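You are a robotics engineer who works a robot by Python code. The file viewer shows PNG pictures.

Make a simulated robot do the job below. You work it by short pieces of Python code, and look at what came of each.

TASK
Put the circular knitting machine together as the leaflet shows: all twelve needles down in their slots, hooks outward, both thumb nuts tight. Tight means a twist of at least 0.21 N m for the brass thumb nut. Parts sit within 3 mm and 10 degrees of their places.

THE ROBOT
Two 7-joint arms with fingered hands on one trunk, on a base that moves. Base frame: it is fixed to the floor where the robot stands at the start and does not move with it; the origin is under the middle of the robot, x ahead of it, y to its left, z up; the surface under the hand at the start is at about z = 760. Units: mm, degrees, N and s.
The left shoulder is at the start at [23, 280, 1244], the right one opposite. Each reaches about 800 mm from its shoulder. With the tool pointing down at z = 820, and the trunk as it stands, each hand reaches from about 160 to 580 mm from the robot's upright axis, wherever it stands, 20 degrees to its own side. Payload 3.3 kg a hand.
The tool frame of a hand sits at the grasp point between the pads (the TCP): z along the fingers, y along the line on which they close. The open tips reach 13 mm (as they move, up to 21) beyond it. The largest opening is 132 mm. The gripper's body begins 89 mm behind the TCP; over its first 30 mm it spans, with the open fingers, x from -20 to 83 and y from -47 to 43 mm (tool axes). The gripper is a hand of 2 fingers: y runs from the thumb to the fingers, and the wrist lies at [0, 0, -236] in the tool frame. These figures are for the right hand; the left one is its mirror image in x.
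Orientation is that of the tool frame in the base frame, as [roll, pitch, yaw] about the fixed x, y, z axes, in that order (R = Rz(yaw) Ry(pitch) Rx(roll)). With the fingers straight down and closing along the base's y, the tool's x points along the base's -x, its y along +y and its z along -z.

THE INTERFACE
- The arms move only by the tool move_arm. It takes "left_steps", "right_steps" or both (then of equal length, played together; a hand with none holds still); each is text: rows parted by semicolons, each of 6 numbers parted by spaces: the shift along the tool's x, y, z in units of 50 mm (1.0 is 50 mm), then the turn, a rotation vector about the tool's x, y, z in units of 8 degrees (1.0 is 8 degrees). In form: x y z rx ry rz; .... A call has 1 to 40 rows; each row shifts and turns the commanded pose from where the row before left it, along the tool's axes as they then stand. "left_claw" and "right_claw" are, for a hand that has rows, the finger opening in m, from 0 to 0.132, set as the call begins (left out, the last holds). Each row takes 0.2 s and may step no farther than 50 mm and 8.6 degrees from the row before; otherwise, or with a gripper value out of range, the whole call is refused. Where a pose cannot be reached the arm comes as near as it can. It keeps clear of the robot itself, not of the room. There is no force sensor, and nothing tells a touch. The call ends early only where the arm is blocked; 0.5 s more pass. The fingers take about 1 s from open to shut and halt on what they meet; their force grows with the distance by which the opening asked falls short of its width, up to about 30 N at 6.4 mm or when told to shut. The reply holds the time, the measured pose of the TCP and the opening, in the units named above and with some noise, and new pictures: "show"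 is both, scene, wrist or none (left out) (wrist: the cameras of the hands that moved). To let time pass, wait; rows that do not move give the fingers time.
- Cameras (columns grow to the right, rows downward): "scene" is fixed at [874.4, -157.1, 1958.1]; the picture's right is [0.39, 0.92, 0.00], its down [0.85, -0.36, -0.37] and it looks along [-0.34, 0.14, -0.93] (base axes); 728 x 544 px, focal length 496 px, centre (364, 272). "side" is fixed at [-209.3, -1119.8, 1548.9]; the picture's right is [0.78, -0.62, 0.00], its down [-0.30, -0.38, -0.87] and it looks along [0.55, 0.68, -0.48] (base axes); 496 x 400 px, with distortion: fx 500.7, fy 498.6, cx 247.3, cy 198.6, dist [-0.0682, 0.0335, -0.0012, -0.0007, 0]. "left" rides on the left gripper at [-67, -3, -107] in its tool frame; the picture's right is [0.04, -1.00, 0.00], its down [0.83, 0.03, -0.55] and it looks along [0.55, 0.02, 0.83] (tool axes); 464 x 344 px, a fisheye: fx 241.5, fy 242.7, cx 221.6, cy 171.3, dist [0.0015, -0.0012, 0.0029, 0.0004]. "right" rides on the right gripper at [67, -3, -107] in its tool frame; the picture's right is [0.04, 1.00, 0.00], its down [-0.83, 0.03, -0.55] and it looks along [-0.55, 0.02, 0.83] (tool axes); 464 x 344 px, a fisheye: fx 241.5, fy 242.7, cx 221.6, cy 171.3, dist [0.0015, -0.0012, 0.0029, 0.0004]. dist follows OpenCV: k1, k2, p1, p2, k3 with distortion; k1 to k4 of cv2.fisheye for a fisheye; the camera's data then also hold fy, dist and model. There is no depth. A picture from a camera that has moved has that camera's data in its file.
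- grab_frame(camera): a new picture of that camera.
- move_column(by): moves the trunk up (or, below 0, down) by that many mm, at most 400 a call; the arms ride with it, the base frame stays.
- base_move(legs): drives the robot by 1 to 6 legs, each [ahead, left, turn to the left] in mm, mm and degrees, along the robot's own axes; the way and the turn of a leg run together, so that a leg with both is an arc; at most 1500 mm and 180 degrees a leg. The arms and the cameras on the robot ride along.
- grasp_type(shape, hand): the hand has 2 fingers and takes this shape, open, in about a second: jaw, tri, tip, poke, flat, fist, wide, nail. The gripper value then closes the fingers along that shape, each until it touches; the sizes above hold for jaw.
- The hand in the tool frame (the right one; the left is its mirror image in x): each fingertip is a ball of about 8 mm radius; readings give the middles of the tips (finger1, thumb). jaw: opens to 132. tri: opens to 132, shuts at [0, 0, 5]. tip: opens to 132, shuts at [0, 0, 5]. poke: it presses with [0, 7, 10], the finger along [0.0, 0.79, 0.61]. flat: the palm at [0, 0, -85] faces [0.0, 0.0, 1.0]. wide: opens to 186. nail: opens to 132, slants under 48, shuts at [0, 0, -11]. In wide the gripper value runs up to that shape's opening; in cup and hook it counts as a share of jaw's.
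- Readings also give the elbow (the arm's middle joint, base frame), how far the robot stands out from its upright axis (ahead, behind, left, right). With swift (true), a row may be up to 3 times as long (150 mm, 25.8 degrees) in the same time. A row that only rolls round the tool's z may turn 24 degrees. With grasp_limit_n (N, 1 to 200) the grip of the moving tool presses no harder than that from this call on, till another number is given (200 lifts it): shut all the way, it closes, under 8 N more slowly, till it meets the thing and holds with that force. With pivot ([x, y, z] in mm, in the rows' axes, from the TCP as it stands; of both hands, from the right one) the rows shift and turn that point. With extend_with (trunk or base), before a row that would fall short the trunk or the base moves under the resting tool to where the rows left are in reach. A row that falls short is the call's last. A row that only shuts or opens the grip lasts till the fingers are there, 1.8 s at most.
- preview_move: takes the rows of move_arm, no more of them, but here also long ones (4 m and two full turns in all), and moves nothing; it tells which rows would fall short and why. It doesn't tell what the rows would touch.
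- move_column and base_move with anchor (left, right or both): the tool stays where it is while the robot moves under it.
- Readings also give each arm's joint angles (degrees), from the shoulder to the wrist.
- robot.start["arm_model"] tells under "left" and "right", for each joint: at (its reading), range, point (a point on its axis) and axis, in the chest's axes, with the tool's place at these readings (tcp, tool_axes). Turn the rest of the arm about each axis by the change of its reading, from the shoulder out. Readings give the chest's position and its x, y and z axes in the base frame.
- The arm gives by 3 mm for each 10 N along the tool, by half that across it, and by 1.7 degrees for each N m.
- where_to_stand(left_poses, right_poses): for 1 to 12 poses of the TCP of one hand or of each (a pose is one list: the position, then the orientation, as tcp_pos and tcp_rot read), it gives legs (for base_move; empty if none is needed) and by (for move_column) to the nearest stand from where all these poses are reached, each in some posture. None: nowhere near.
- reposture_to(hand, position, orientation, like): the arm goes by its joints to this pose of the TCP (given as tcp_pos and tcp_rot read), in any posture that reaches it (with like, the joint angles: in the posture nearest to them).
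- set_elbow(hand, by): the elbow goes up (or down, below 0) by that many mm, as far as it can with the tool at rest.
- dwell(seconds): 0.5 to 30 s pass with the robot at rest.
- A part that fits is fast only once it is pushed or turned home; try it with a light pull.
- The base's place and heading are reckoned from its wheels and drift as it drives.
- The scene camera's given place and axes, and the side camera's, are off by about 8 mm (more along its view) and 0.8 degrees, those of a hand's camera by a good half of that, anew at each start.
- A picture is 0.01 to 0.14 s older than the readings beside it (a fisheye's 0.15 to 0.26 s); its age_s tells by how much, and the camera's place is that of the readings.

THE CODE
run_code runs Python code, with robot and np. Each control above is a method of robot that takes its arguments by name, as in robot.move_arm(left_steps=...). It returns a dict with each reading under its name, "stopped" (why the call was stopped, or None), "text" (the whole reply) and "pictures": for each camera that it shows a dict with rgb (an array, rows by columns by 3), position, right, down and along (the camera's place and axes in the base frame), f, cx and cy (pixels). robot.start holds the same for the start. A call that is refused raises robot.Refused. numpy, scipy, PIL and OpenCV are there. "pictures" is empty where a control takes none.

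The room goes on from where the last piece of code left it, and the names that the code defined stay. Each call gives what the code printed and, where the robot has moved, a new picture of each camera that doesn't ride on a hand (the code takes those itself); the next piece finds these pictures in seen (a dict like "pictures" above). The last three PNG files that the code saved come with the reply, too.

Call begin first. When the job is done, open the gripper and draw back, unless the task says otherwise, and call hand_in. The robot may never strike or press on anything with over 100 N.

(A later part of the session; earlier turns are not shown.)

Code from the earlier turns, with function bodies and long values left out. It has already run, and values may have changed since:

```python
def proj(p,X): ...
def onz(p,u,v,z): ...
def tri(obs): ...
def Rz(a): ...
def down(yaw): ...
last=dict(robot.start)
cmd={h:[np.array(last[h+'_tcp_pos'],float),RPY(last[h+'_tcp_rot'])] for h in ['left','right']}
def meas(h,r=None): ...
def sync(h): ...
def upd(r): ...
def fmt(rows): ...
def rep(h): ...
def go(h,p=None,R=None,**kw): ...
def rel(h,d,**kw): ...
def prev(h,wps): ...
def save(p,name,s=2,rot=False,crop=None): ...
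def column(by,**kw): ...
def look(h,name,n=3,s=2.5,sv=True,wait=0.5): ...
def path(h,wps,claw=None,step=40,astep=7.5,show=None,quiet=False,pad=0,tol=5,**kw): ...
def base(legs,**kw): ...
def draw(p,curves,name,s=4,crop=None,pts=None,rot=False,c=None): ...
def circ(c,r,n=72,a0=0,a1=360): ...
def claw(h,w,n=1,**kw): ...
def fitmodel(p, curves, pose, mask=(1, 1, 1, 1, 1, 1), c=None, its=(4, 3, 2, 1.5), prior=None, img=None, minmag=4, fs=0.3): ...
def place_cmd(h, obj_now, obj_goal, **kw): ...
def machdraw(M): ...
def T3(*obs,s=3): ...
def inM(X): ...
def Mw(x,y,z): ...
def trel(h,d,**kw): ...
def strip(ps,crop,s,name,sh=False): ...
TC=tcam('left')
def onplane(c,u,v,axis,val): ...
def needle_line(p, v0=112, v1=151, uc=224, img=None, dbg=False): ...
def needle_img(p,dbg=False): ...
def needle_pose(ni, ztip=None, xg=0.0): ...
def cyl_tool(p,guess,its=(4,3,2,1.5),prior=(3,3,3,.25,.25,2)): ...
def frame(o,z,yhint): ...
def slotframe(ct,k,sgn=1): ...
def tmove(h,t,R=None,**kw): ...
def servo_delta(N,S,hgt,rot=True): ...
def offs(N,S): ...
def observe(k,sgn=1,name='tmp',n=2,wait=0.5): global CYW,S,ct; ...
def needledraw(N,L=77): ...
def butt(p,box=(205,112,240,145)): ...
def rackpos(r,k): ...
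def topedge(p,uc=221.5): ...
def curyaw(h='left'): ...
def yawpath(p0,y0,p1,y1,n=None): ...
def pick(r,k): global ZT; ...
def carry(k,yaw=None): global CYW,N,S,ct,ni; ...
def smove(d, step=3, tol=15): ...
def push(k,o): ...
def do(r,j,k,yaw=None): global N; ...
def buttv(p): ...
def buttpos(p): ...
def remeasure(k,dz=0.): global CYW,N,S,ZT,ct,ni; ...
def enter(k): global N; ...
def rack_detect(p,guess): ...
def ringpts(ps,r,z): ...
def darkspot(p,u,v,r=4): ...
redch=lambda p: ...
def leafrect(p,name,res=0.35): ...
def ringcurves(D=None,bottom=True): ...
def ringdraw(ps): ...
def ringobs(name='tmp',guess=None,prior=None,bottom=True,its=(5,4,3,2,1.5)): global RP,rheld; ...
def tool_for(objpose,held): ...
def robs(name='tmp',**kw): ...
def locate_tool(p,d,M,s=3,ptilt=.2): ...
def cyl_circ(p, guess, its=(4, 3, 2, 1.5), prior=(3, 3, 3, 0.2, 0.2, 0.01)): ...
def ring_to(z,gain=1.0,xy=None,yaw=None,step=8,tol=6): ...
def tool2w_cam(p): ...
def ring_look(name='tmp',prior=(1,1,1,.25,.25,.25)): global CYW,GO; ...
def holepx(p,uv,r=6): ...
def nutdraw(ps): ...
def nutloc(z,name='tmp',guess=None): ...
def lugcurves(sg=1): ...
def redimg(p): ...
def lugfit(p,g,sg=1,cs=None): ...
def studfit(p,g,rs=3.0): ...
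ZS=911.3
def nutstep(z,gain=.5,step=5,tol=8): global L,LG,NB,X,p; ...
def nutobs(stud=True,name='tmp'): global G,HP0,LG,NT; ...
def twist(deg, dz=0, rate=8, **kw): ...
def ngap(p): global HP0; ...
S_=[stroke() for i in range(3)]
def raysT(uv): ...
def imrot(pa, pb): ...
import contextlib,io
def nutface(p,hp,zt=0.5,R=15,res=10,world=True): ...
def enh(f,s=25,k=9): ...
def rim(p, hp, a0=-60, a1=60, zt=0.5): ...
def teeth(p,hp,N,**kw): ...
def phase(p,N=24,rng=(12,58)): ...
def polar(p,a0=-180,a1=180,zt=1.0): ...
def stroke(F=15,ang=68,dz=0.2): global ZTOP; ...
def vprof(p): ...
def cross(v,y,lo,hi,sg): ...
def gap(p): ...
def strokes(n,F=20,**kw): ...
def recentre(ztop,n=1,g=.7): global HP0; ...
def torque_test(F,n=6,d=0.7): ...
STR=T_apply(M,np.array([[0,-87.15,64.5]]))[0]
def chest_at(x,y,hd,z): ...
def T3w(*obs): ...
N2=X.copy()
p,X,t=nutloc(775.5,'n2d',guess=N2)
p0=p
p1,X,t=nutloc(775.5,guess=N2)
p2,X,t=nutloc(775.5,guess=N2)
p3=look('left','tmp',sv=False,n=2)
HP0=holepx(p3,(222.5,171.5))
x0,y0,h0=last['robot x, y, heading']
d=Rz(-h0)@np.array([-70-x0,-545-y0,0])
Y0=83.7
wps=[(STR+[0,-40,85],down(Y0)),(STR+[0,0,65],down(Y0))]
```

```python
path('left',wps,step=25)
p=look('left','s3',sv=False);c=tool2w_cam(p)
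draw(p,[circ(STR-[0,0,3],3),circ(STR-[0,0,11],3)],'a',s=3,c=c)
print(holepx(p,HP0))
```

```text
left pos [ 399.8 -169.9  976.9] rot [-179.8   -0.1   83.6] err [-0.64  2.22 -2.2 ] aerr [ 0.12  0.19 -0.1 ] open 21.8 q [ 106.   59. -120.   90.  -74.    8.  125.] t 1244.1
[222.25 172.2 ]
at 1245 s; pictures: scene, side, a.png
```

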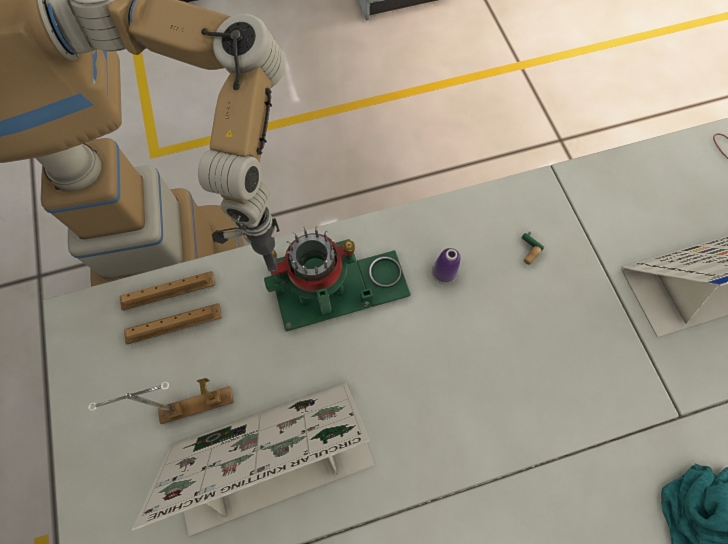

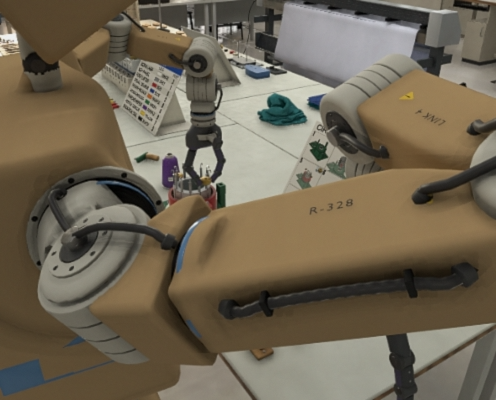

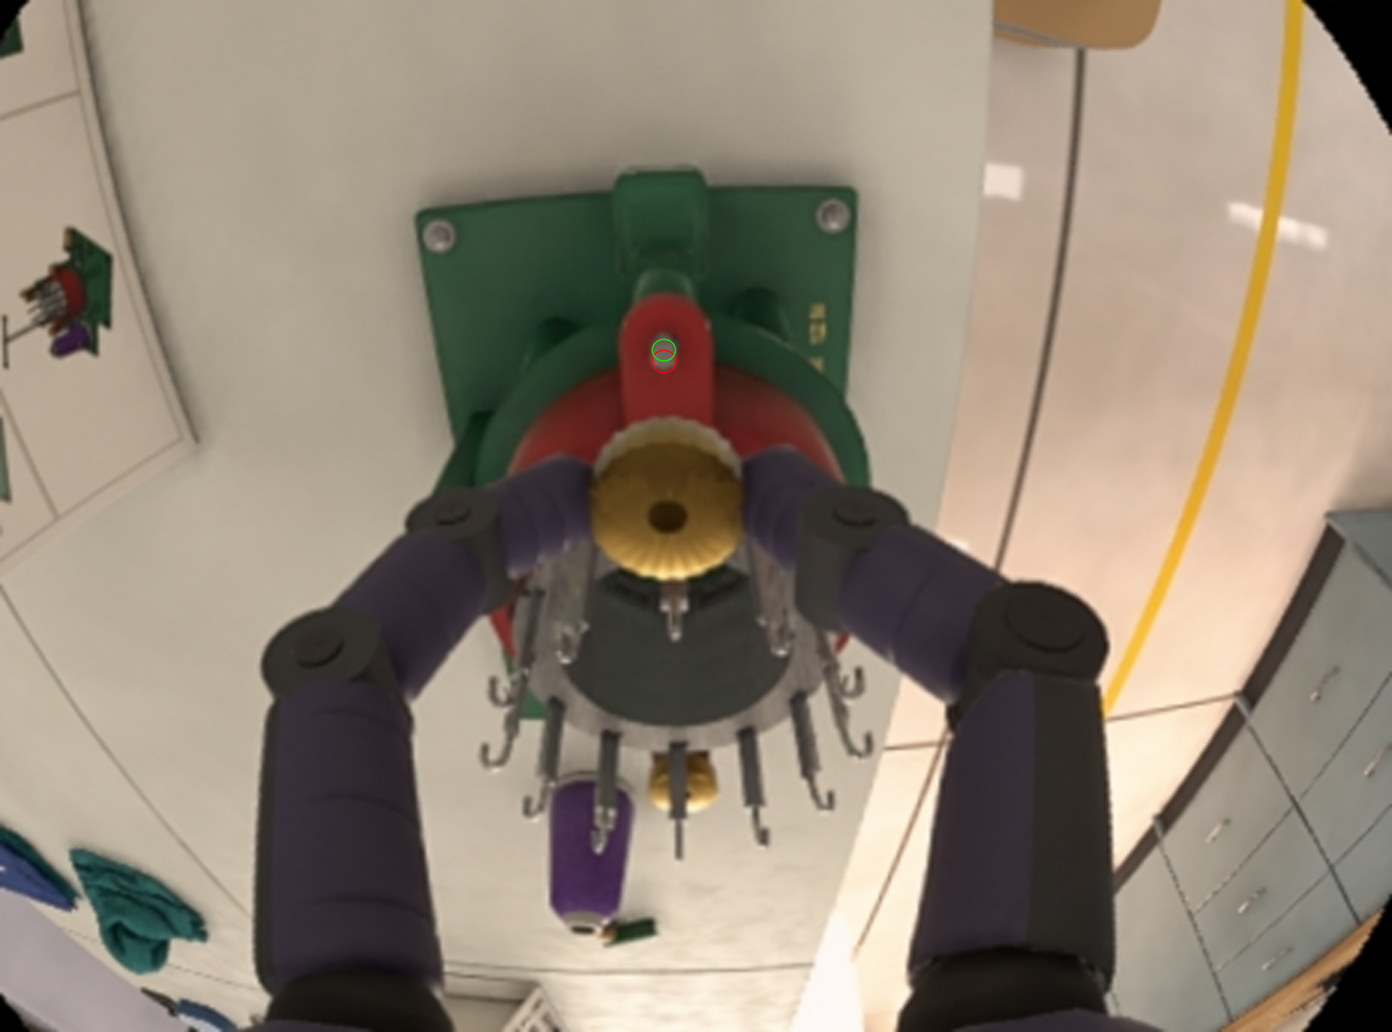

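```python
G=np.r_[STR[:2],ZS]
go('left',STR+[0,-1,48],down(Y0),step=10)
ob=[];ims=[]
for yw in (0,33,-33,0,33,-33,0):
    go('left',STR+[0,-1,48],down(Y0+yw),quiet=True)
    q=look('left','tmp',sv=False,n=2)
    X,uv,e,n=studfit(q,G);G=X.copy();print(X,uv,round(e,2),n,q['tcp'][0]);c=tool2w_cam(q);ob.append((c,*uv))
    u,v=uv.astype(int);ims.append(draw(q,[circ(X,3),circ(X-[0,0,8],3)],None,s=6,crop=(u-17,v-25,u+17,v+15),c=c))
save(np.hstack(ims),'a',1)
S2,res=tri(ob);print(S2,np.round(res,2).tolist());rep('left')
```

```text
left pos [ 400.8 -172.1  959.8] rot [179.9   0.   83.7] err [ 0.36  1.02 -2.3 ] aerr [-0.01 -0.1   0.  ] open 21.8 q [ 103.   59. -120.   90.  -71.    6.  125.] t 1245.5
[ 401.69 -173.88  911.3 ] [221.32 129.85] 0.14 25 [ 400.9 -172.1  960.1]
[ 401.12 -175.04  911.3 ] [223.51 130.16] 0.12 25 [ 401.6 -173.7  961. ]
[ 401.52 -174.76  911.3 ] [221.61 131.2 ] 0.08 25 [ 401.4 -174.   961. ]
[ 401.37 -174.85  911.3 ] [222.13 129.98] 0.16 25 [ 401.3 -173.8  961.1]
[ 400.4  -173.68  911.3 ] [222.65 130.45] 0.11 25 [ 400.1 -172.7  961.1]
[ 400.81 -173.47  911.3 ] [221.18 130.95] 0.06 25 [ 400.  -172.8  961.6]
[ 400.66 -173.19  911.3 ] [222.83 130.46] 0.1 25 [ 400.8 -172.2  960.7]
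[ 401.03 -174.48  912.19] [[0.82, -0.4], [-0.2, 1.25], [0.82, 0.37], [0.58, 0.94], [-0.34, -0.79], [-1.2, -0.29], [-0.8, -1.1]]
left pos [ 400.8 -172.2  960.7] rot [179.8   0.1  83.8] err [ 0.36  0.92 -1.4 ] aerr [-0.12 -0.19  0.1 ] open 21.9 q [ 101.   59. -118.   88.  -71.    6.  125.] t 1259.3
at 1259 s; pictures: scene, side, a.png
```

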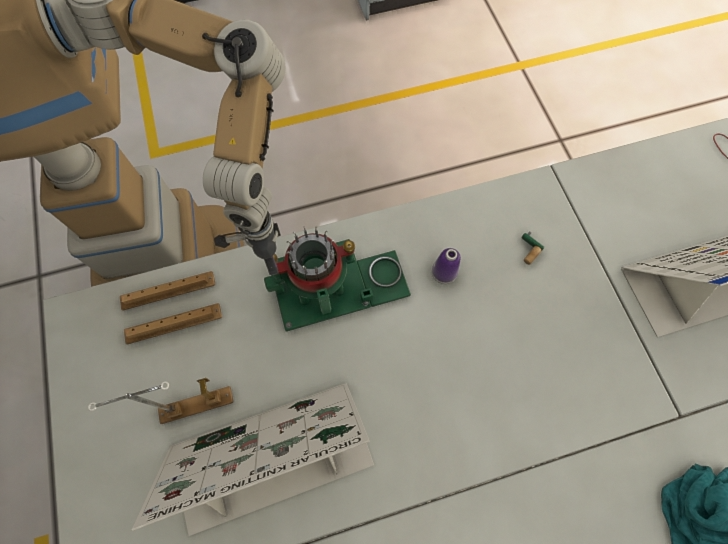

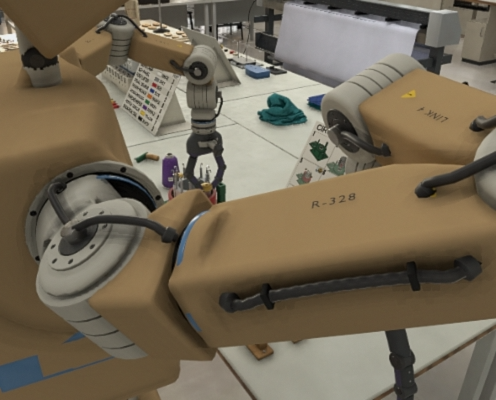

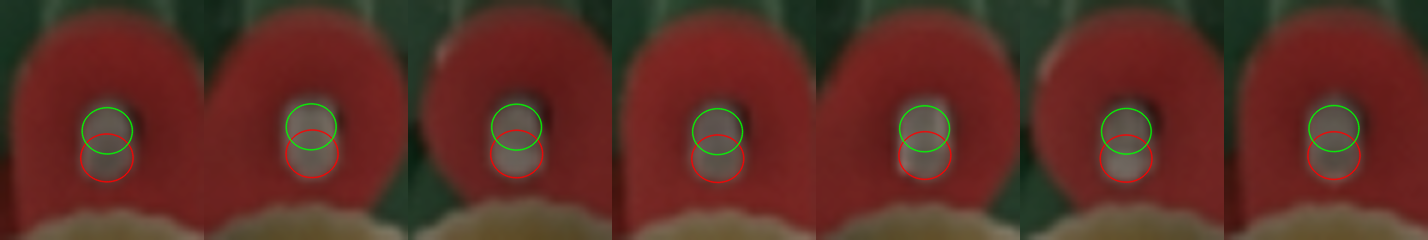

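```python
ZS=911.6;G=np.r_[S2[:2],ZS];LG=G+[-.5,-1.5,0]
o=[]
for i in range(3):
    p,NB,L,X=nutobs();LG=L.copy();o.append((X-L)[:2]);rel('left',np.r_[(X-NB)[:2]*.6,-1.0],quiet=True)
SLO=np.mean(o,0);print(SLO)
p,NB,L,X=nutobs()
ps_=[nutstep(z) for z in (930,921,917)]
strip(ps_,(178,120,268,205),5,'a')
```

```text
boss [ 400.82 -172.08  945.4 ] lug-boss [-0.84 -2.56] (0.06,25) stud-boss [-0.21 -1.12] stud-lug [0.63 1.44] (0.07,25) hole [222.9  172.28] [ 0.04 -0.04 -0.7 ] tilt [ 0.19 -0.12]
boss [ 402.33 -171.98  945.6 ] lug-boss [-0.43 -1.24] (0.11,25) stud-boss [0.14 0.03] stud-lug [0.58 1.27] (0.16,25) hole [222.89 172.29] [ 0.05 -0.03 -0.7 ] tilt [ 0.19 -0.12]
boss [ 401.41 -174.59  944.5 ] lug-boss [-0.46 -1.35] (0.07,25) stud-boss [-0.02 -0.12] stud-lug [0.44 1.23] (0.21,25) hole [222.93 172.27] [ 0.04 -0.05 -0.7 ] tilt [ 0.19 -0.12]
[0.55 1.31]
boss [ 400.34 -174.07  943.2 ] lug-boss [-0.28 -1.51] (0.06,25) stud-boss [ 0.24 -0.54] stud-lug [0.52 0.97] (0.22,25) hole [222.87 172.31] [ 0.06 -0.02 -0.7 ] tilt [ 0.19 -0.12]
boss [ 402.85 -172.31  929.8 ] lug-boss [-0.66 -1.54] (0.06,25) hole [222.83 172.25] [ 0.02  0.   -0.7 ] tilt [ 0.19 -0.12]
    off [-0.11 -0.22] lag [ 2.3  1.7 -0.8]
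boss [ 402.28 -173.5   921.2 ] lug-boss [-1.19 -1.47] (0.06,25) hole [222.75 172.11] [-0.07  0.04 -0.7 ] tilt [ 0.19 -0.12]
    off [-0.64 -0.16] lag [ 1.7  0.7 -0.6]
boss [ 402.25 -172.47  917.  ] lug-boss [-0.47 -1.97] (0.08,25) hole [222.6  172.01] [-0.13  0.11 -0.7 ] tilt [ 0.19 -0.12]
    off [ 0.08 -0.66] lag [ 2.   1.8 -0.6]
at 1267 s; pictures: scene, side, a.png
```

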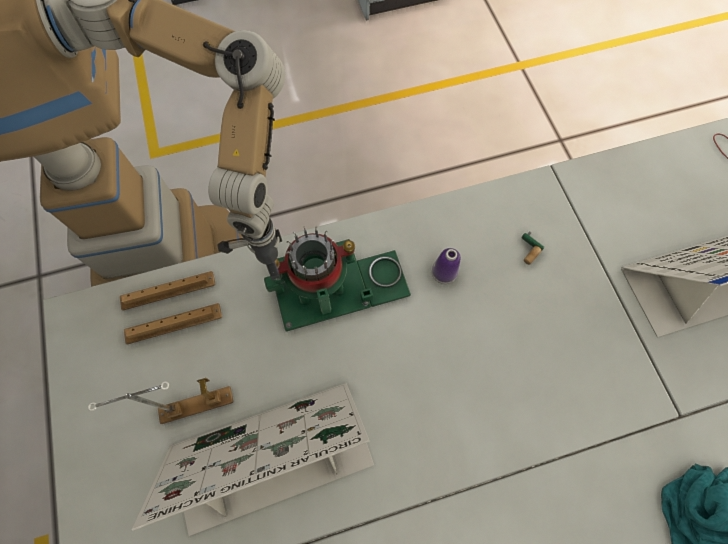

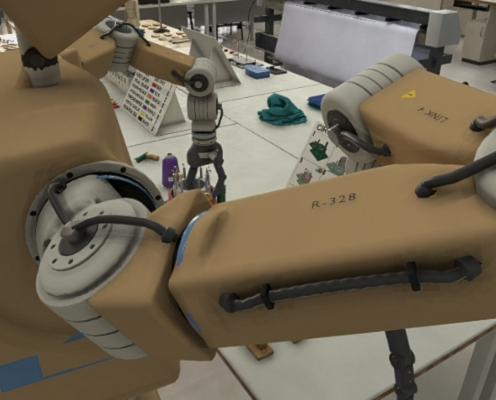

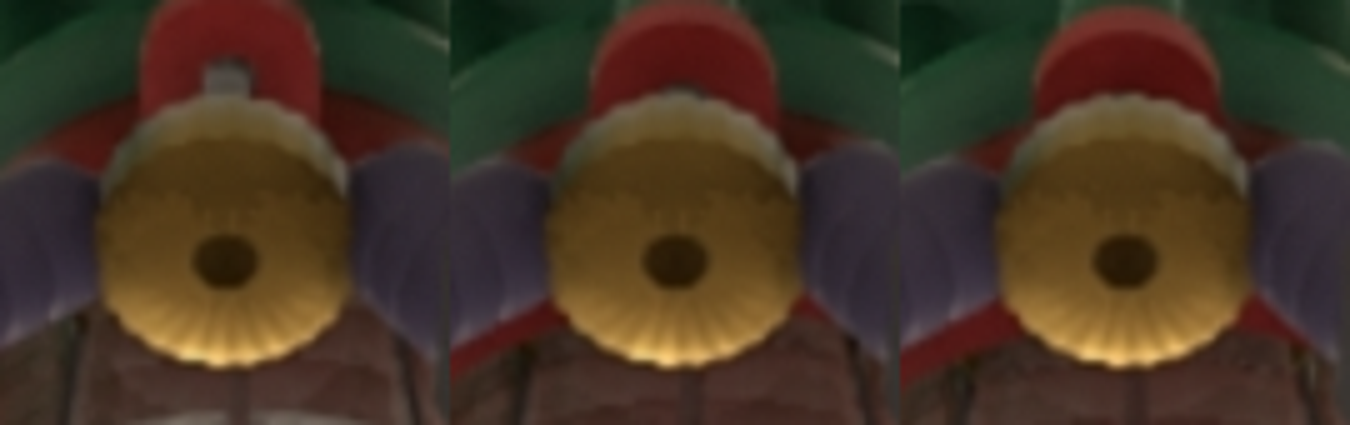

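```python
ps_=[nutstep(915.5,gain=.6)]
for i in range(4):
    ps_.append(nutstep(NB[2]-1.6,gain=.4,step=1))
strip(ps_,(188,120,258,205),4,'a')
```

```text
boss [ 400.52 -174.73  915.5 ] lug-boss [-0.06 -0.99] (0.09,25) hole [222.67 172.08] [-0.09  0.08 -0.7 ] tilt [ 0.19 -0.12]
    off [0.49 0.33] lag [ 0.2 -0.1 -0.6]
boss [ 401.49 -173.45  914.6 ] lug-boss [-0.59 -1.44] (0.08,25) hole [222.49 172.05] [-0.11  0.17 -0.7 ] tilt [ 0.09 -0.11]
    off [-0.04 -0.12] lag [0.9 1.1 0.1]
boss [ 402.4  -173.65  912.4 ] lug-boss [-0.71 -1.54] (0.11,25) hole [222.47 172.07] [-0.1   0.18 -0.7 ] tilt [ 0.09 -0.11]
    off [-0.16 -0.23] lag [ 1.8  1.  -0.5]
boss [ 401.96 -172.84  909.6 ] lug-boss [-0.79 -1.95] (0.10,25) hole [222.54 172.07] [-0.09  0.15 -0.7 ] tilt [ 0.09 -0.11]
    off [-0.24 -0.63] lag [ 1.5  1.8 -1.7]
boss [ 401.83 -174.84  908.7 ] lug-boss [-0.79 -1.76] (0.08,25) hole [222.59 172.07] [-0.1   0.12 -0.7 ] tilt [ 0.09 -0.11]
    off [-0.24 -0.44] lag [ 1.5  0.1 -1. ]
at 1272 s; pictures: scene, side, a.png
```

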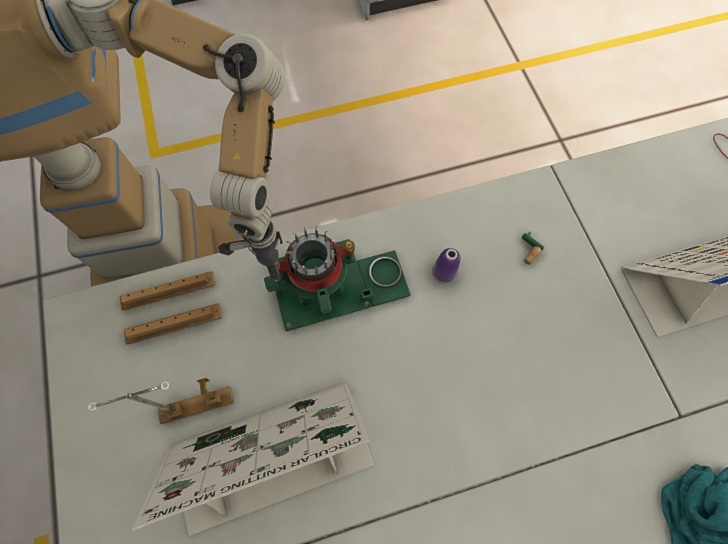

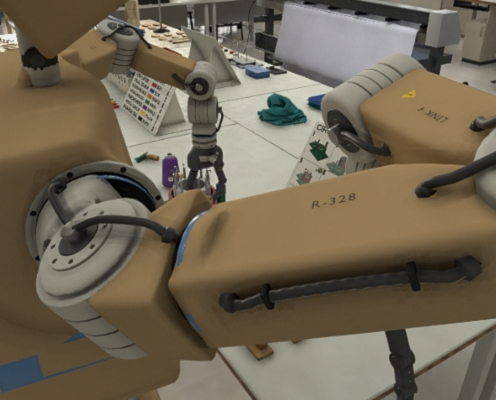

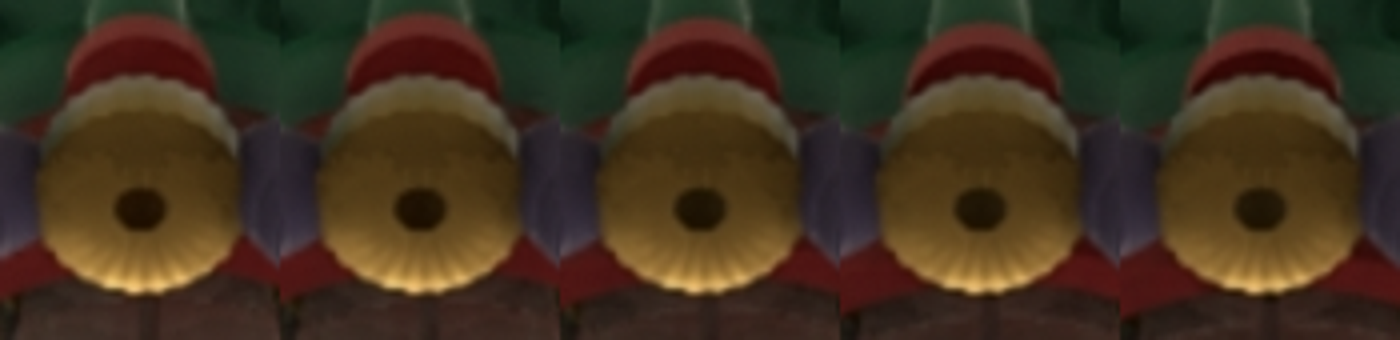

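```python
ps_=[]
for i in range(4):
    rel('left',[0,0,-1.3],quiet=True,step=1,tol=10);p,NB,L,X=nutobs(False);LG=L.copy();ps_.append(p)
    print('    off',((L-NB)[:2]+SLO).round(2),'lag',(meas('left')[0]-cmd['left'][0]).round(1),'gap',gap(p))
strip(ps_,(188,120,258,205),5,'a')
```

```text
boss [ 400.66 -172.83  908.1 ] lug-boss [-0.76 -1.27] (0.09,25) hole [222.55 172.09] [-0.08  0.14 -0.7 ] tilt [ 0.09 -0.11]
    off [-0.21  0.05] lag [ 0.3  2.1 -0.3] gap 10.92
boss [ 402.01 -173.88  906.4 ] lug-boss [-0.82 -1.38] (0.08,25) hole [222.6  171.83] [-0.24  0.11 -0.7 ] tilt [ 0.09 -0.11]
    off [-0.27 -0.06] lag [ 1.7  1.2 -0.7] gap 10.04
boss [ 401.16 -173.28  904.8 ] lug-boss [-0.65 -1.76] (0.09,25) hole [222.89 171.79] [-0.26 -0.04 -0.7 ] tilt [ 0.09 -0.11]
    off [-0.1  -0.44] lag [ 1.   1.8 -1. ] gap 9.71
boss [ 401.18 -172.93  904.3 ] lug-boss [-0.73 -2.1 ] (0.04,25) hole [222.78 172.55] [ 0.21  0.04 -0.7 ] tilt [ 0.09 -0.11]
    off [-0.18 -0.79] lag [ 0.9  1.7 -0.2] gap 9.95
at 1277 s; pictures: scene, side, a.png
```

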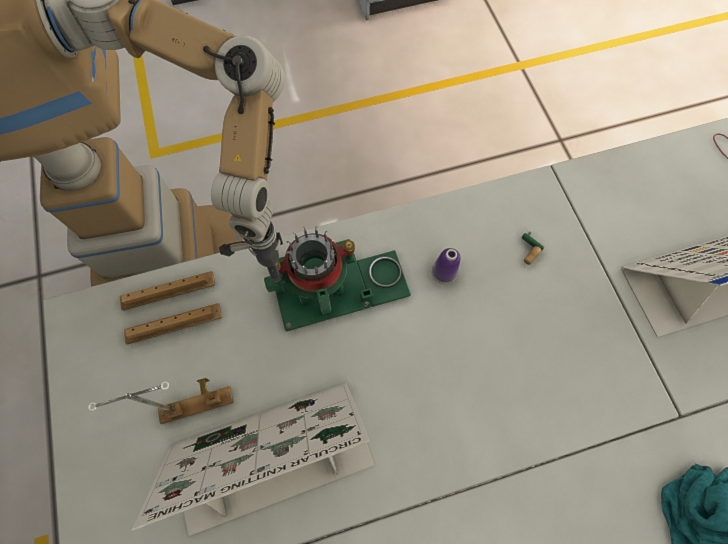

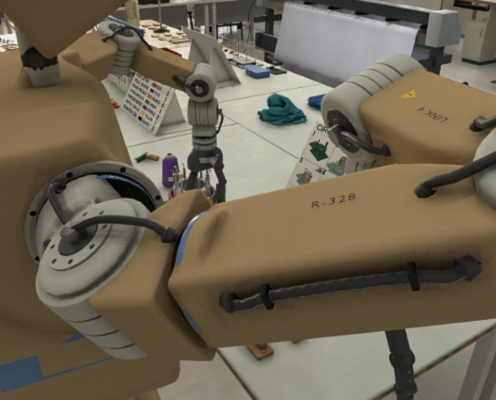

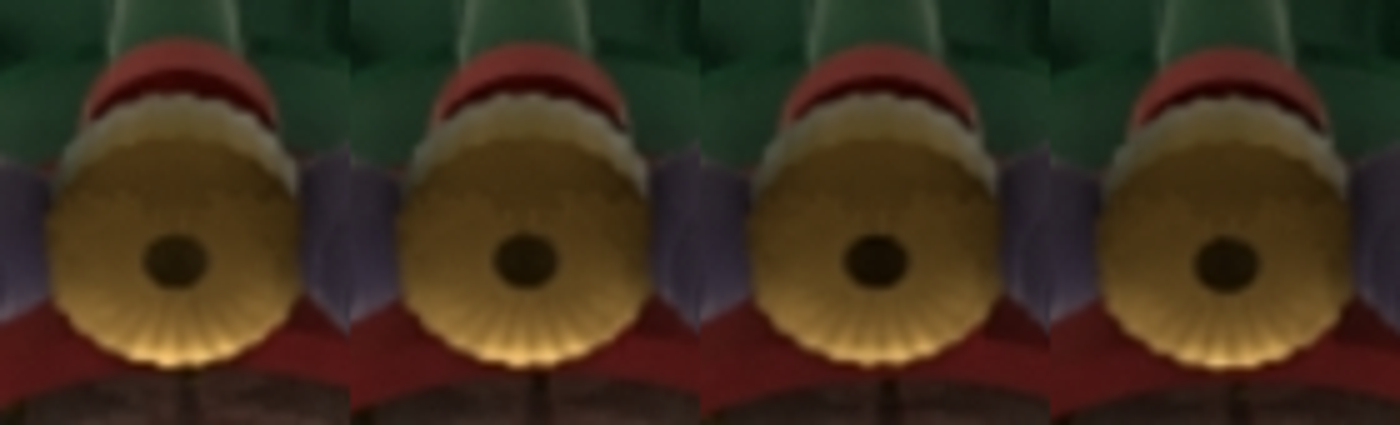

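```python
rel('left',[0,0,-0.7],quiet=True,step=1,tol=10)
twist(34,0.3)
claw('left',36,2);twist(-68,0,rate=17);sync('left')
ZTOP=921.5;S1_=S_;S_=[]
def stroke(F=20,ang=68,dz=0.2,parts=3):
    global ZTOP
    z,t=recentre(ZTOP)
    pa=look('left','tmp',sv=False,n=2,wait=0.5);z2,Xt,L,mis=ngap(pa);ZTOP=.5*ZTOP+.25*(z+z2)
    upd(robot.move_arm(left_steps=fmt([np.zeros(6)]),left_claw=0,grasp_limit_n=F));o0=last['left_opening']
    P0=meas('left')[0];done=0;drag=0
    for k in range(parts):
        with contextlib.redirect_stdout(io.StringIO()): e=twist(ang/parts,dz/parts)
        done+=ang/parts;drag=np.linalg.norm((meas('left')[0]-P0)[:2])
        if drag>3.2: break
    pb=look('left','tmp',sv=False,n=2);yb=last['left_tcp_rot'][2]
    upd(robot.move_arm(left_steps=fmt([np.zeros(6)]*2),left_claw=0.036))
    pc=look('left','tmp',sv=False,n=2);yc=last['left_tcp_rot'][2]
    x,e2,n=imrot(pb,pc)
    print('top %.1f tool %s open %.1f turned %.0f drag %.1f'%(z2,Xt.round(1),o0,done,drag),'spring-back',x.round(2),'gap',gap(pa),gap(pc),'phase',phase(pa),'yaw',yc)
    with contextlib.redirect_stdout(io.StringIO()): twist(-done,-dz,rate=17)
    S_.append((pa,pb,pc));return x[5],np.linalg.norm(x[:2])
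for i in range(6):
    a,b=stroke(18)
    if a>0.25 or b>3: break
save(np.vstack([np.hstack([q['rgb'][120:205,158:288] for q in s]) for s in S_[-2:]]),'a',3.5);save(S_[-1][0],'b',2);save(S_[-1][2],'c',2)
```

```text
twist 34 yaw 50.0 err(tool) [-0.  -0.2 -0.3] lag [-0.3  1.   0.7] open 21.8 [[0.0, 19.1, 4.8], [-0.1, -19.3, 5.0]] 
open 36.0 [[0.0, 26.5, 5.1], [0.0, -26.7, 5.9]]  
twist -68 yaw 118.0 err(tool) [ 0.1 -0.  -0.3] lag [ 2.   0.6 -2.1] open 36.0 [[0.0, 26.5, 5.1], [0.0, -26.7, 5.9]] 
top 921.6 tool [-1.6  0.3 -2.1] open 21.9 turned 68 drag 1.4 spring-back [-1.25  0.09 -0.94 -0.09 -0.04 -0.15] gap 9.53 10.1 phase (np.float64(0.23), np.float64(14.3)) yaw 49.8
top 921.5 tool [-1.1  0.  -0.7] open 23.9 turned 68 drag 1.1 spring-back [-0.33  0.1  -0.46 -0.02  0.03  0.02] gap 9.34 9.86 phase (np.float64(0.11), np.float64(4.5)) yaw 49.6
top 921.4 tool [-0.7  0.2  0.2] open 23.8 turned 68 drag 0.9 spring-back [-0.23  0.07 -0.35  0.    0.03 -0.02] gap 9.07 9.66 phase (np.float64(0.15), np.float64(7.8)) yaw 49.8
top 921.2 tool [-1.2  0.5  0. ] open 24.5 turned 68 drag 2.1 spring-back [-0.14  0.03 -0.26  0.02  0.03 -0.01] gap 8.84 9.69 phase (np.float64(0.12), np.float64(9.2)) yaw 49.3
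top 921.2 tool [-1.   0.5  0.1] open 24.7 turned 68 drag 1.8 spring-back [-0.23  0.1  -0.34 -0.    0.05 -0.  ] gap 8.75 9.58 phase (np.float64(0.12), np.float64(7.4)) yaw 49.7
top 921.0 tool [-0.5  0.3  0.6] open 25.4 turned 68 drag 0.5 spring-back [-0.18 -0.67  0.36  0.07 -0.01 -0.06] gap 8.75 9.46 phase (np.float64(0.19), np.float64(8.0)) yaw 49.9
at 1338 s; pictures: scene, side, a.png, b.png, c.png
```

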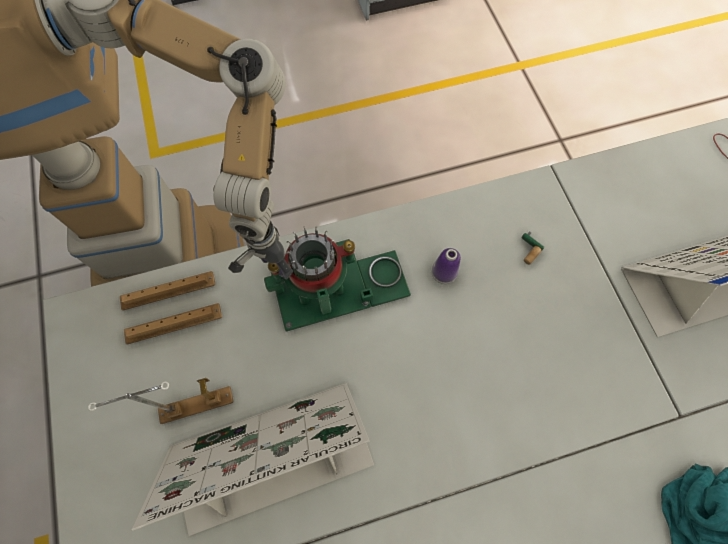

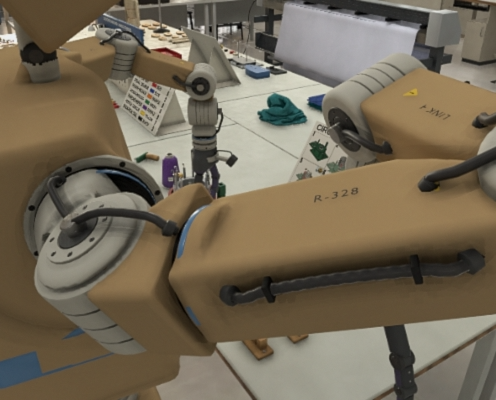

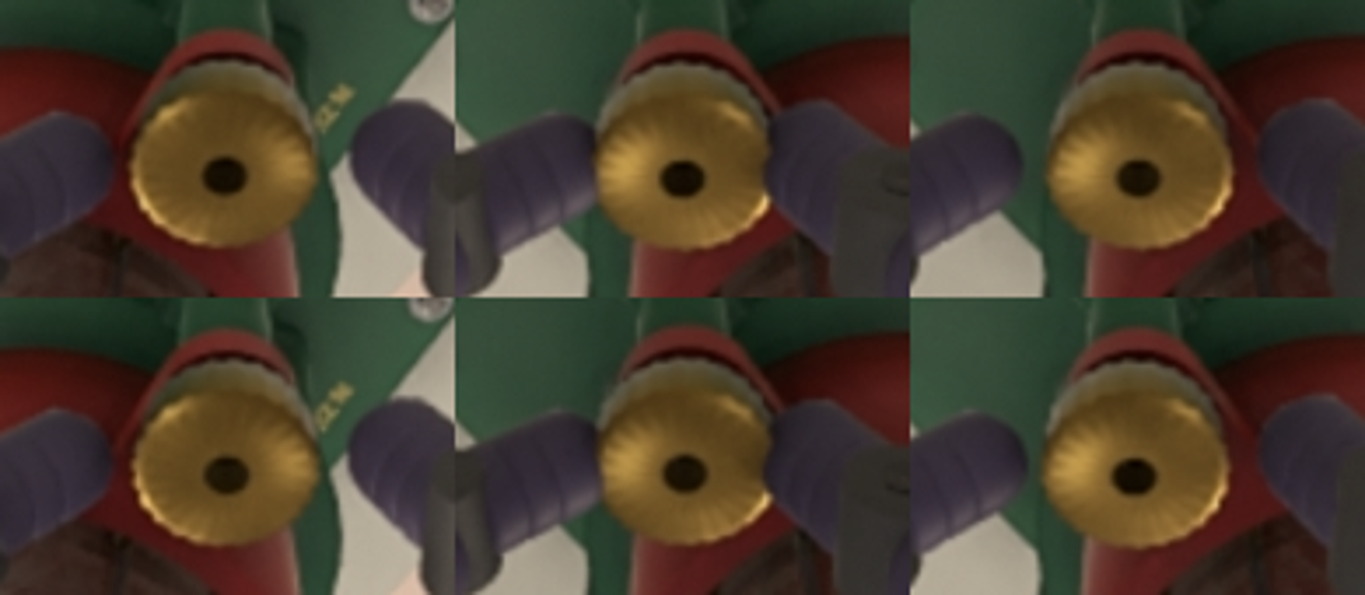

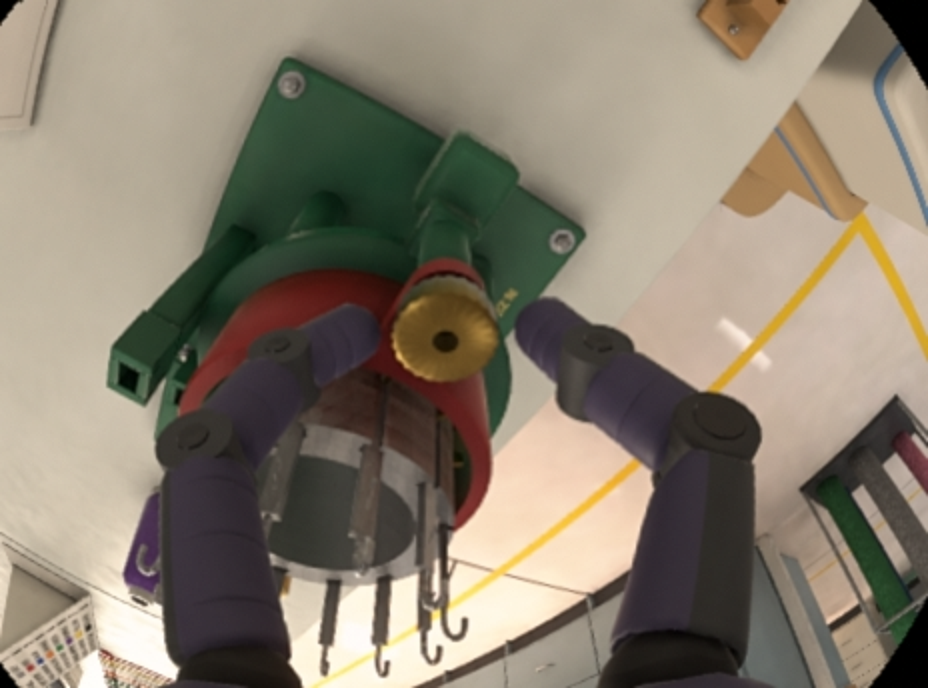

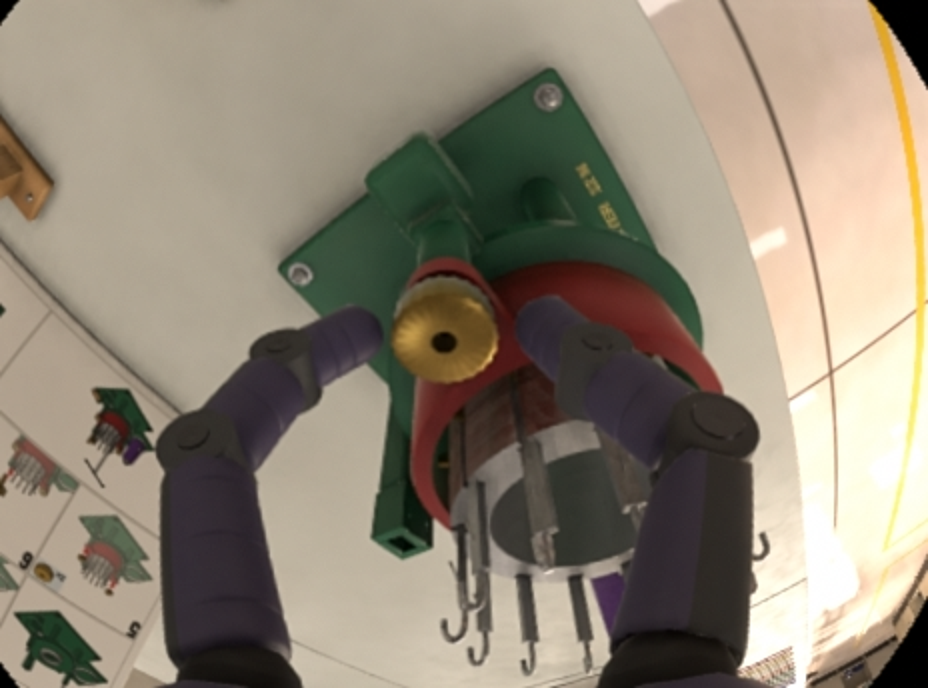

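```python
TG=np.array([-0.9,0.2,-0.6])
for i in range(12):
    a,b=stroke(18)
    if a>0.25 or b>3: break
```

```text
top 920.4 tool [-1.8 -0.1 -1.7] open 22.3 turned 68 drag 1.1 spring-back [-0.48 -0.04 -0.56 -0.02  0.02  0.  ] gap 8.9 9.32 phase (np.float64(0.11), np.float64(6.8)) yaw 49.5
top 920.7 tool [-1.   0.  -0.9] open 23.3 turned 68 drag 1.5 spring-back [-0.25  0.11 -0.39  0.01  0.04 -0.02] gap 8.87 9.53 phase (np.float64(0.13), np.float64(8.7)) yaw 49.5
top 920.4 tool [-0.4 -0.6 -0.8] open 23.0 turned 68 drag 1.4 spring-back [-0.2   0.11 -0.37 -0.01  0.03 -0.03] gap 8.45 9.2 phase (np.float64(0.17), np.float64(9.8)) yaw 49.5
top 920.1 tool [-0.7  0.2  0.3] open 23.8 turned 68 drag 0.4 spring-back [-0.22  0.09 -0.37  0.02  0.04 -0.02] gap 8.41 9.03 phase (np.float64(0.2), np.float64(5.9)) yaw 49.5
top 919.9 tool [-0.7 -0.3  0.3] open 24.1 turned 68 drag 0.1 spring-back [-0.18 -0.02 -0.5  -0.03  0.05 -0.04] gap 8.25 8.67 phase (np.float64(0.2), np.float64(13.8)) yaw 49.5
top 919.8 tool [-0.7 -0.   0.5] open 23.4 turned 68 drag 0.2 spring-back [-0.19  0.01 -0.28  0.03  0.03 -0.02] gap 8.27 8.68 phase (np.float64(0.17), np.float64(4.3)) yaw 49.3
top 920.2 tool [-1.6  0.3 -0.3] open 24.4 turned 68 drag 3.1 spring-back [-2.47 -0.57 -0.15  0.1  -0.18  0.12] gap 7.93 8.84 phase (np.float64(0.19), np.float64(8.1)) yaw 49.2
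top 919.6 tool [-1.1  0.4 -0.8] open 22.9 turned 68 drag 1.7 spring-back [-0.18  0.01 -0.28 -0.01  0.    0.03] gap 8.18 8.56 phase (np.float64(0.24), np.float64(0.2)) yaw 49.3
top 920.5 tool [-0.5  0.6 -0.4] open 22.0 turned 68 drag 2.1 spring-back [-0.44 -0.11 -0.98 -0.04  0.1  -0.02] gap 7.81 8.64 phase (np.float64(0.12), np.float64(10.4)) yaw 49.2
top 919.7 tool [-1.2  0.7 -0.3] open 23.4 turned 68 drag 1.6 spring-back [-0.46  0.08 -0.34  0.02  0.02  0.  ] gap 7.73 8.49 phase (np.float64(0.19), np.float64(2.5)) yaw 49.1
top 920.2 tool [-1.   0.1 -0.7] open 24.2 turned 68 drag 1.5 spring-back [-0.22 -0.14 -0.32  0.    0.03 -0.01] gap 7.78 8.19 phase (np.float64(0.14), np.float64(7.2)) yaw 49.3
top 920.0 tool [-1.1 -0.2 -0.1] open 24.4 turned 68 drag 0.3 spring-back [-0.28 -0.27 -0.17  0.02  0.03  0.  ] gap 7.49 8.04 phase (np.float64(0.1), np.float64(7.2)) yaw 49.0
at 1447 s; pictures: scene, side
```

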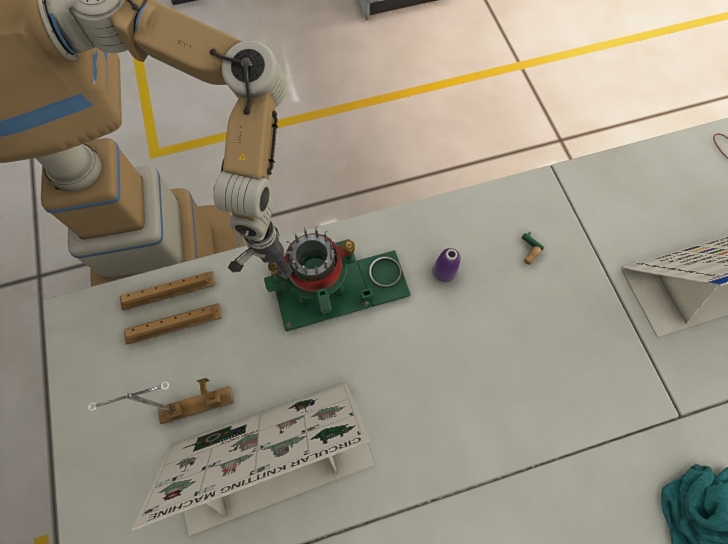

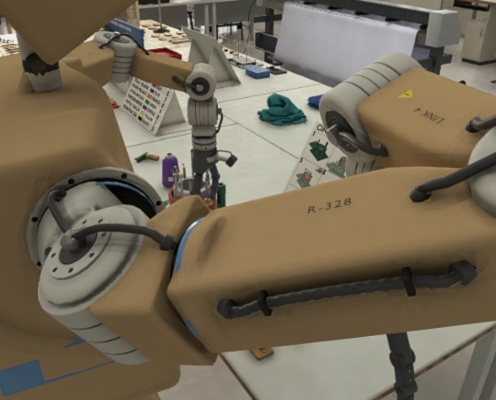

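```python
for i in range(10):
    a,b=stroke(18)
    if a>0.22 or b>3: break
save(np.vstack([np.hstack([q['rgb'][110:215,148:298] for q in s]) for s in S_[-2:]]),'a',3)
```

```text
top 920.1 tool [-1.3  0.6 -0.2] open 23.1 turned 68 drag 0.6 spring-back [-0.49  0.23 -0.6  -0.01  0.04 -0.11] gap 7.23 8.04 phase (np.float64(0.12), np.float64(8.3)) yaw 49.2
top 919.9 tool [-1.2  0.   0. ] open 24.4 turned 68 drag 0.6 spring-back [-0.79 -0.98 -0.05  0.02 -0.   -0.03] gap 7.16 7.93 phase (np.float64(0.13), np.float64(8.9)) yaw 48.9
top 919.8 tool [-1.8  0.4 -0.2] open 22.7 turned 68 drag 2.2 spring-back [-2.48  0.27 -0.66 -0.01 -0.08  0.26] gap 6.73 7.74 phase (np.float64(0.12), np.float64(9.3)) yaw 48.9
at 1476 s; pictures: scene, side, a.png
```

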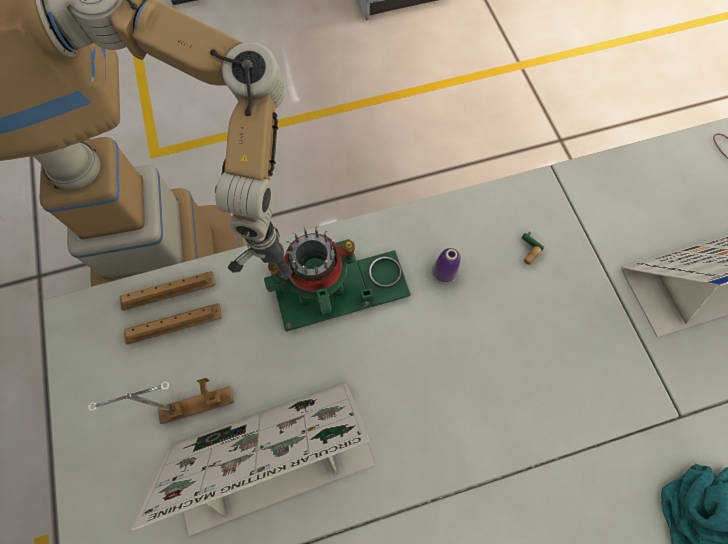

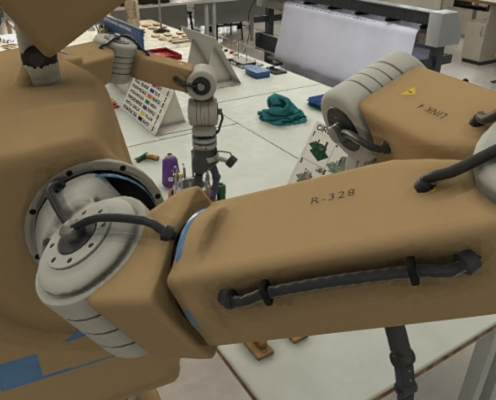

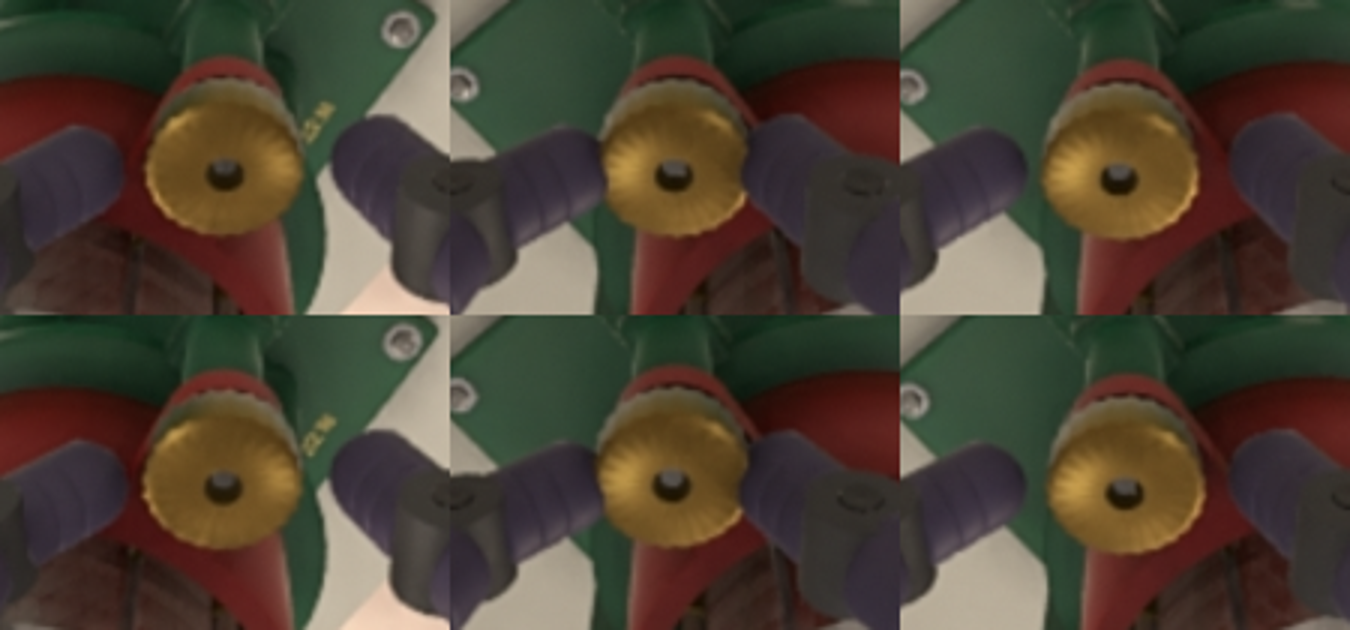

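```python
holepx_dark=holepx
def holepx_rim(p,uv,r=6):
    h=holepx_dark(p,uv,r);C=onz(TC,*h,0.)
    cs=[(circ([0,0,0.6],13.7,50,-80,80),0)]
    a=p['rgb'].astype(float);img=(a[...,1]-a[...,2])*1.0+0.3*a[...,0]
    ps,e,n=fitmodel(p,cs,(C,np.eye(3)),mask=(1,1,0,0,0,0),c=TC,img=img,its=(4,3,2),minmag=3)
    return proj(TC,ps[0][None])[0]
for s in (S_[1],S_[3],S_[-2],S_[-1]): print(holepx_dark(s[0],(222,171)),holepx_rim(s[0],(222,171)))
```

```text
[222.68 170.45] [221.62 170.3 ]
[221.88 169.55] [221.11 169.49]
[222.66 169.25] [221.75 167.12]
[221.9  168.73] [221.32 166.62]
at 1476 s; pictures: none, as the robot has not moved
```

```python
def holepx(p,uv,r=6):
    h=holepx_dark(p,uv,r);g=holepx_rim(p,uv,r);return np.array([h[0],g[1]+.1])
def tighten(ang=16,F=200,n=2):
    z,t=recentre(ZTOP,n=2)
    pa=look('left','tmp',sv=False,n=3)
    upd(robot.move_arm(left_steps=fmt([np.zeros(6)]*2),left_claw=0,grasp_limit_n=F))
    y0=last['left_tcp_rot'][2];P0=meas('left')[0];ph=[]
    for i in range(n):
        with contextlib.redirect_stdout(io.StringIO()): twist(ang/n,0,rate=1.5)
        q=look('left','tmp',sv=False,n=2);ph.append(phase(q)[1])
    yb=last['left_tcp_rot'][2];drag=np.linalg.norm((meas('left')[0]-P0)[:2])
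    upd(robot.move_arm(left_steps=fmt([np.zeros(6)]*2),left_claw=0.036))
    pc=look('left','tmp',sv=False,n=2);x=imrot(q,pc)[0];yc=last['left_tcp_rot'][2]
    with contextlib.redirect_stdout(io.StringIO()): twist(-ang,0)
    pd=look('left','tmp',sv=False,n=3)
    print('tool',t.round(1),'spring-back',x.round(2),'read',round(yb-yc,2),'=> %.2f N m'%(x[5]/1.7),'drag %.1f'%drag,'phase',phase(pa),ph,phase(pd),'gap',gap(pd))
    return x[5]/1.7
sync('left');twist(6,0);sync('left');ZTOP=919.6
for i in range(4):
    T=tighten(20)
    if T>0.27: break
```

```text
twist 6 yaw 110.9 err(tool) [0.02 0.1  0.1 ] lag [-0.2  0.2  0. ] open 36.2 [[-0.6, 25.9, 4.9], [0.4, -26.8, 4.7]] 
tool [-1.1  0.8  0.4] spring-back [-0.25  1.03 -0.74 -0.07 -0.06  0.06] read 0.0 => 0.03 N m drag 0.4 phase (np.float64(0.08), np.float64(7.8)) [np.float64(14.1), np.float64(14.9)] (np.float64(0.3), np.float64(4.2)) gap 7.33
tool [-0.3 -0.1  0.8] spring-back [-0.12  0.12 -0.81  0.02  0.03  0.03] read 0.1 => 0.02 N m drag 0.4 phase (np.float64(0.16), np.float64(5.3)) [np.float64(14.6), np.float64(14.7)] (np.float64(0.2), np.float64(4.7)) gap 7.21
tool [-1.   0.1 -1.1] spring-back [-0.08  0.12 -0.88  0.04  0.    0.02] read 0.0 => 0.01 N m drag 0.3 phase (np.float64(0.21), np.float64(5.1)) [np.float64(10.8), np.float64(5.5)] (np.float64(0.16), np.float64(12.7)) gap 7.16
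tool [-1.1 -0.1 -1.8] spring-back [-0.28  0.07 -0.43  0.04  0.04  0.09] read 0.1 => 0.05 N m drag 0.4 phase (np.float64(0.08), np.float64(8.8)) [np.float64(14.3), np.float64(14.0)] (np.float64(0.18), np.float64(4.0)) gap 6.98
at 1523 s; pictures: scene, side
```

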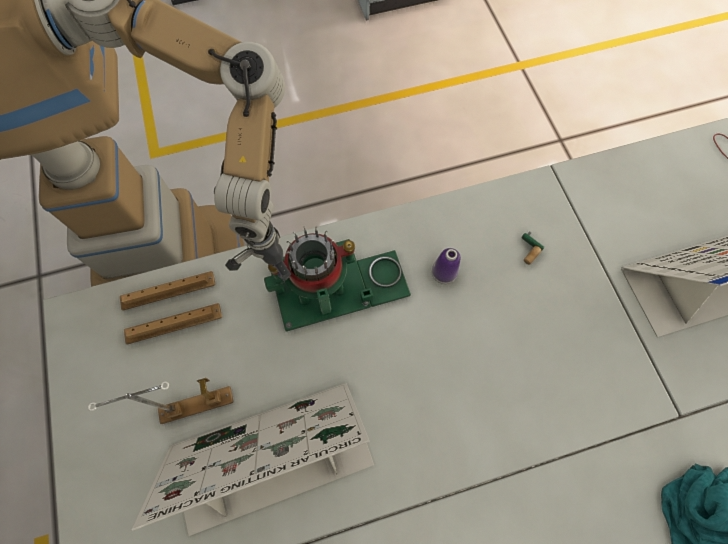

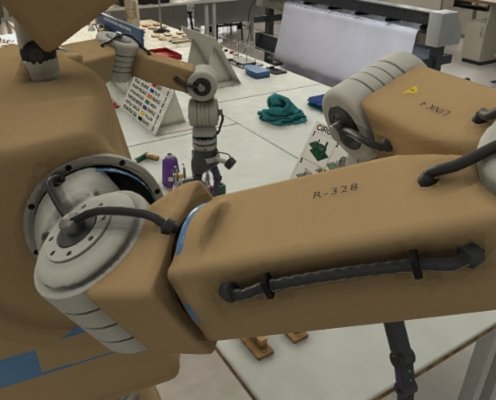

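```python
for i in range(6):
    T=tighten(40,n=2)
    if T>0.16: break
```

```text
tool [-1.5  0.3 -0.5] spring-back [-0.11  0.33 -0.2   0.04 -0.01  0.19] read 0.2 => 0.11 N m drag 0.4 phase (np.float64(0.19), np.float64(4.0)) [np.float64(13.2), np.float64(10.3)] (np.float64(0.19), np.float64(6.3)) gap 7.03
tool [-1.3  0.2 -0.5] spring-back [-0.12  0.02 -0.33  0.04  0.    0.3 ] read 0.3 => 0.18 N m drag 0.4 phase (np.float64(0.15), np.float64(4.2)) [np.float64(12.0), np.float64(8.4)] (np.float64(0.24), np.float64(0.8)) gap 7.09
at 1551 s; pictures: scene, side
```

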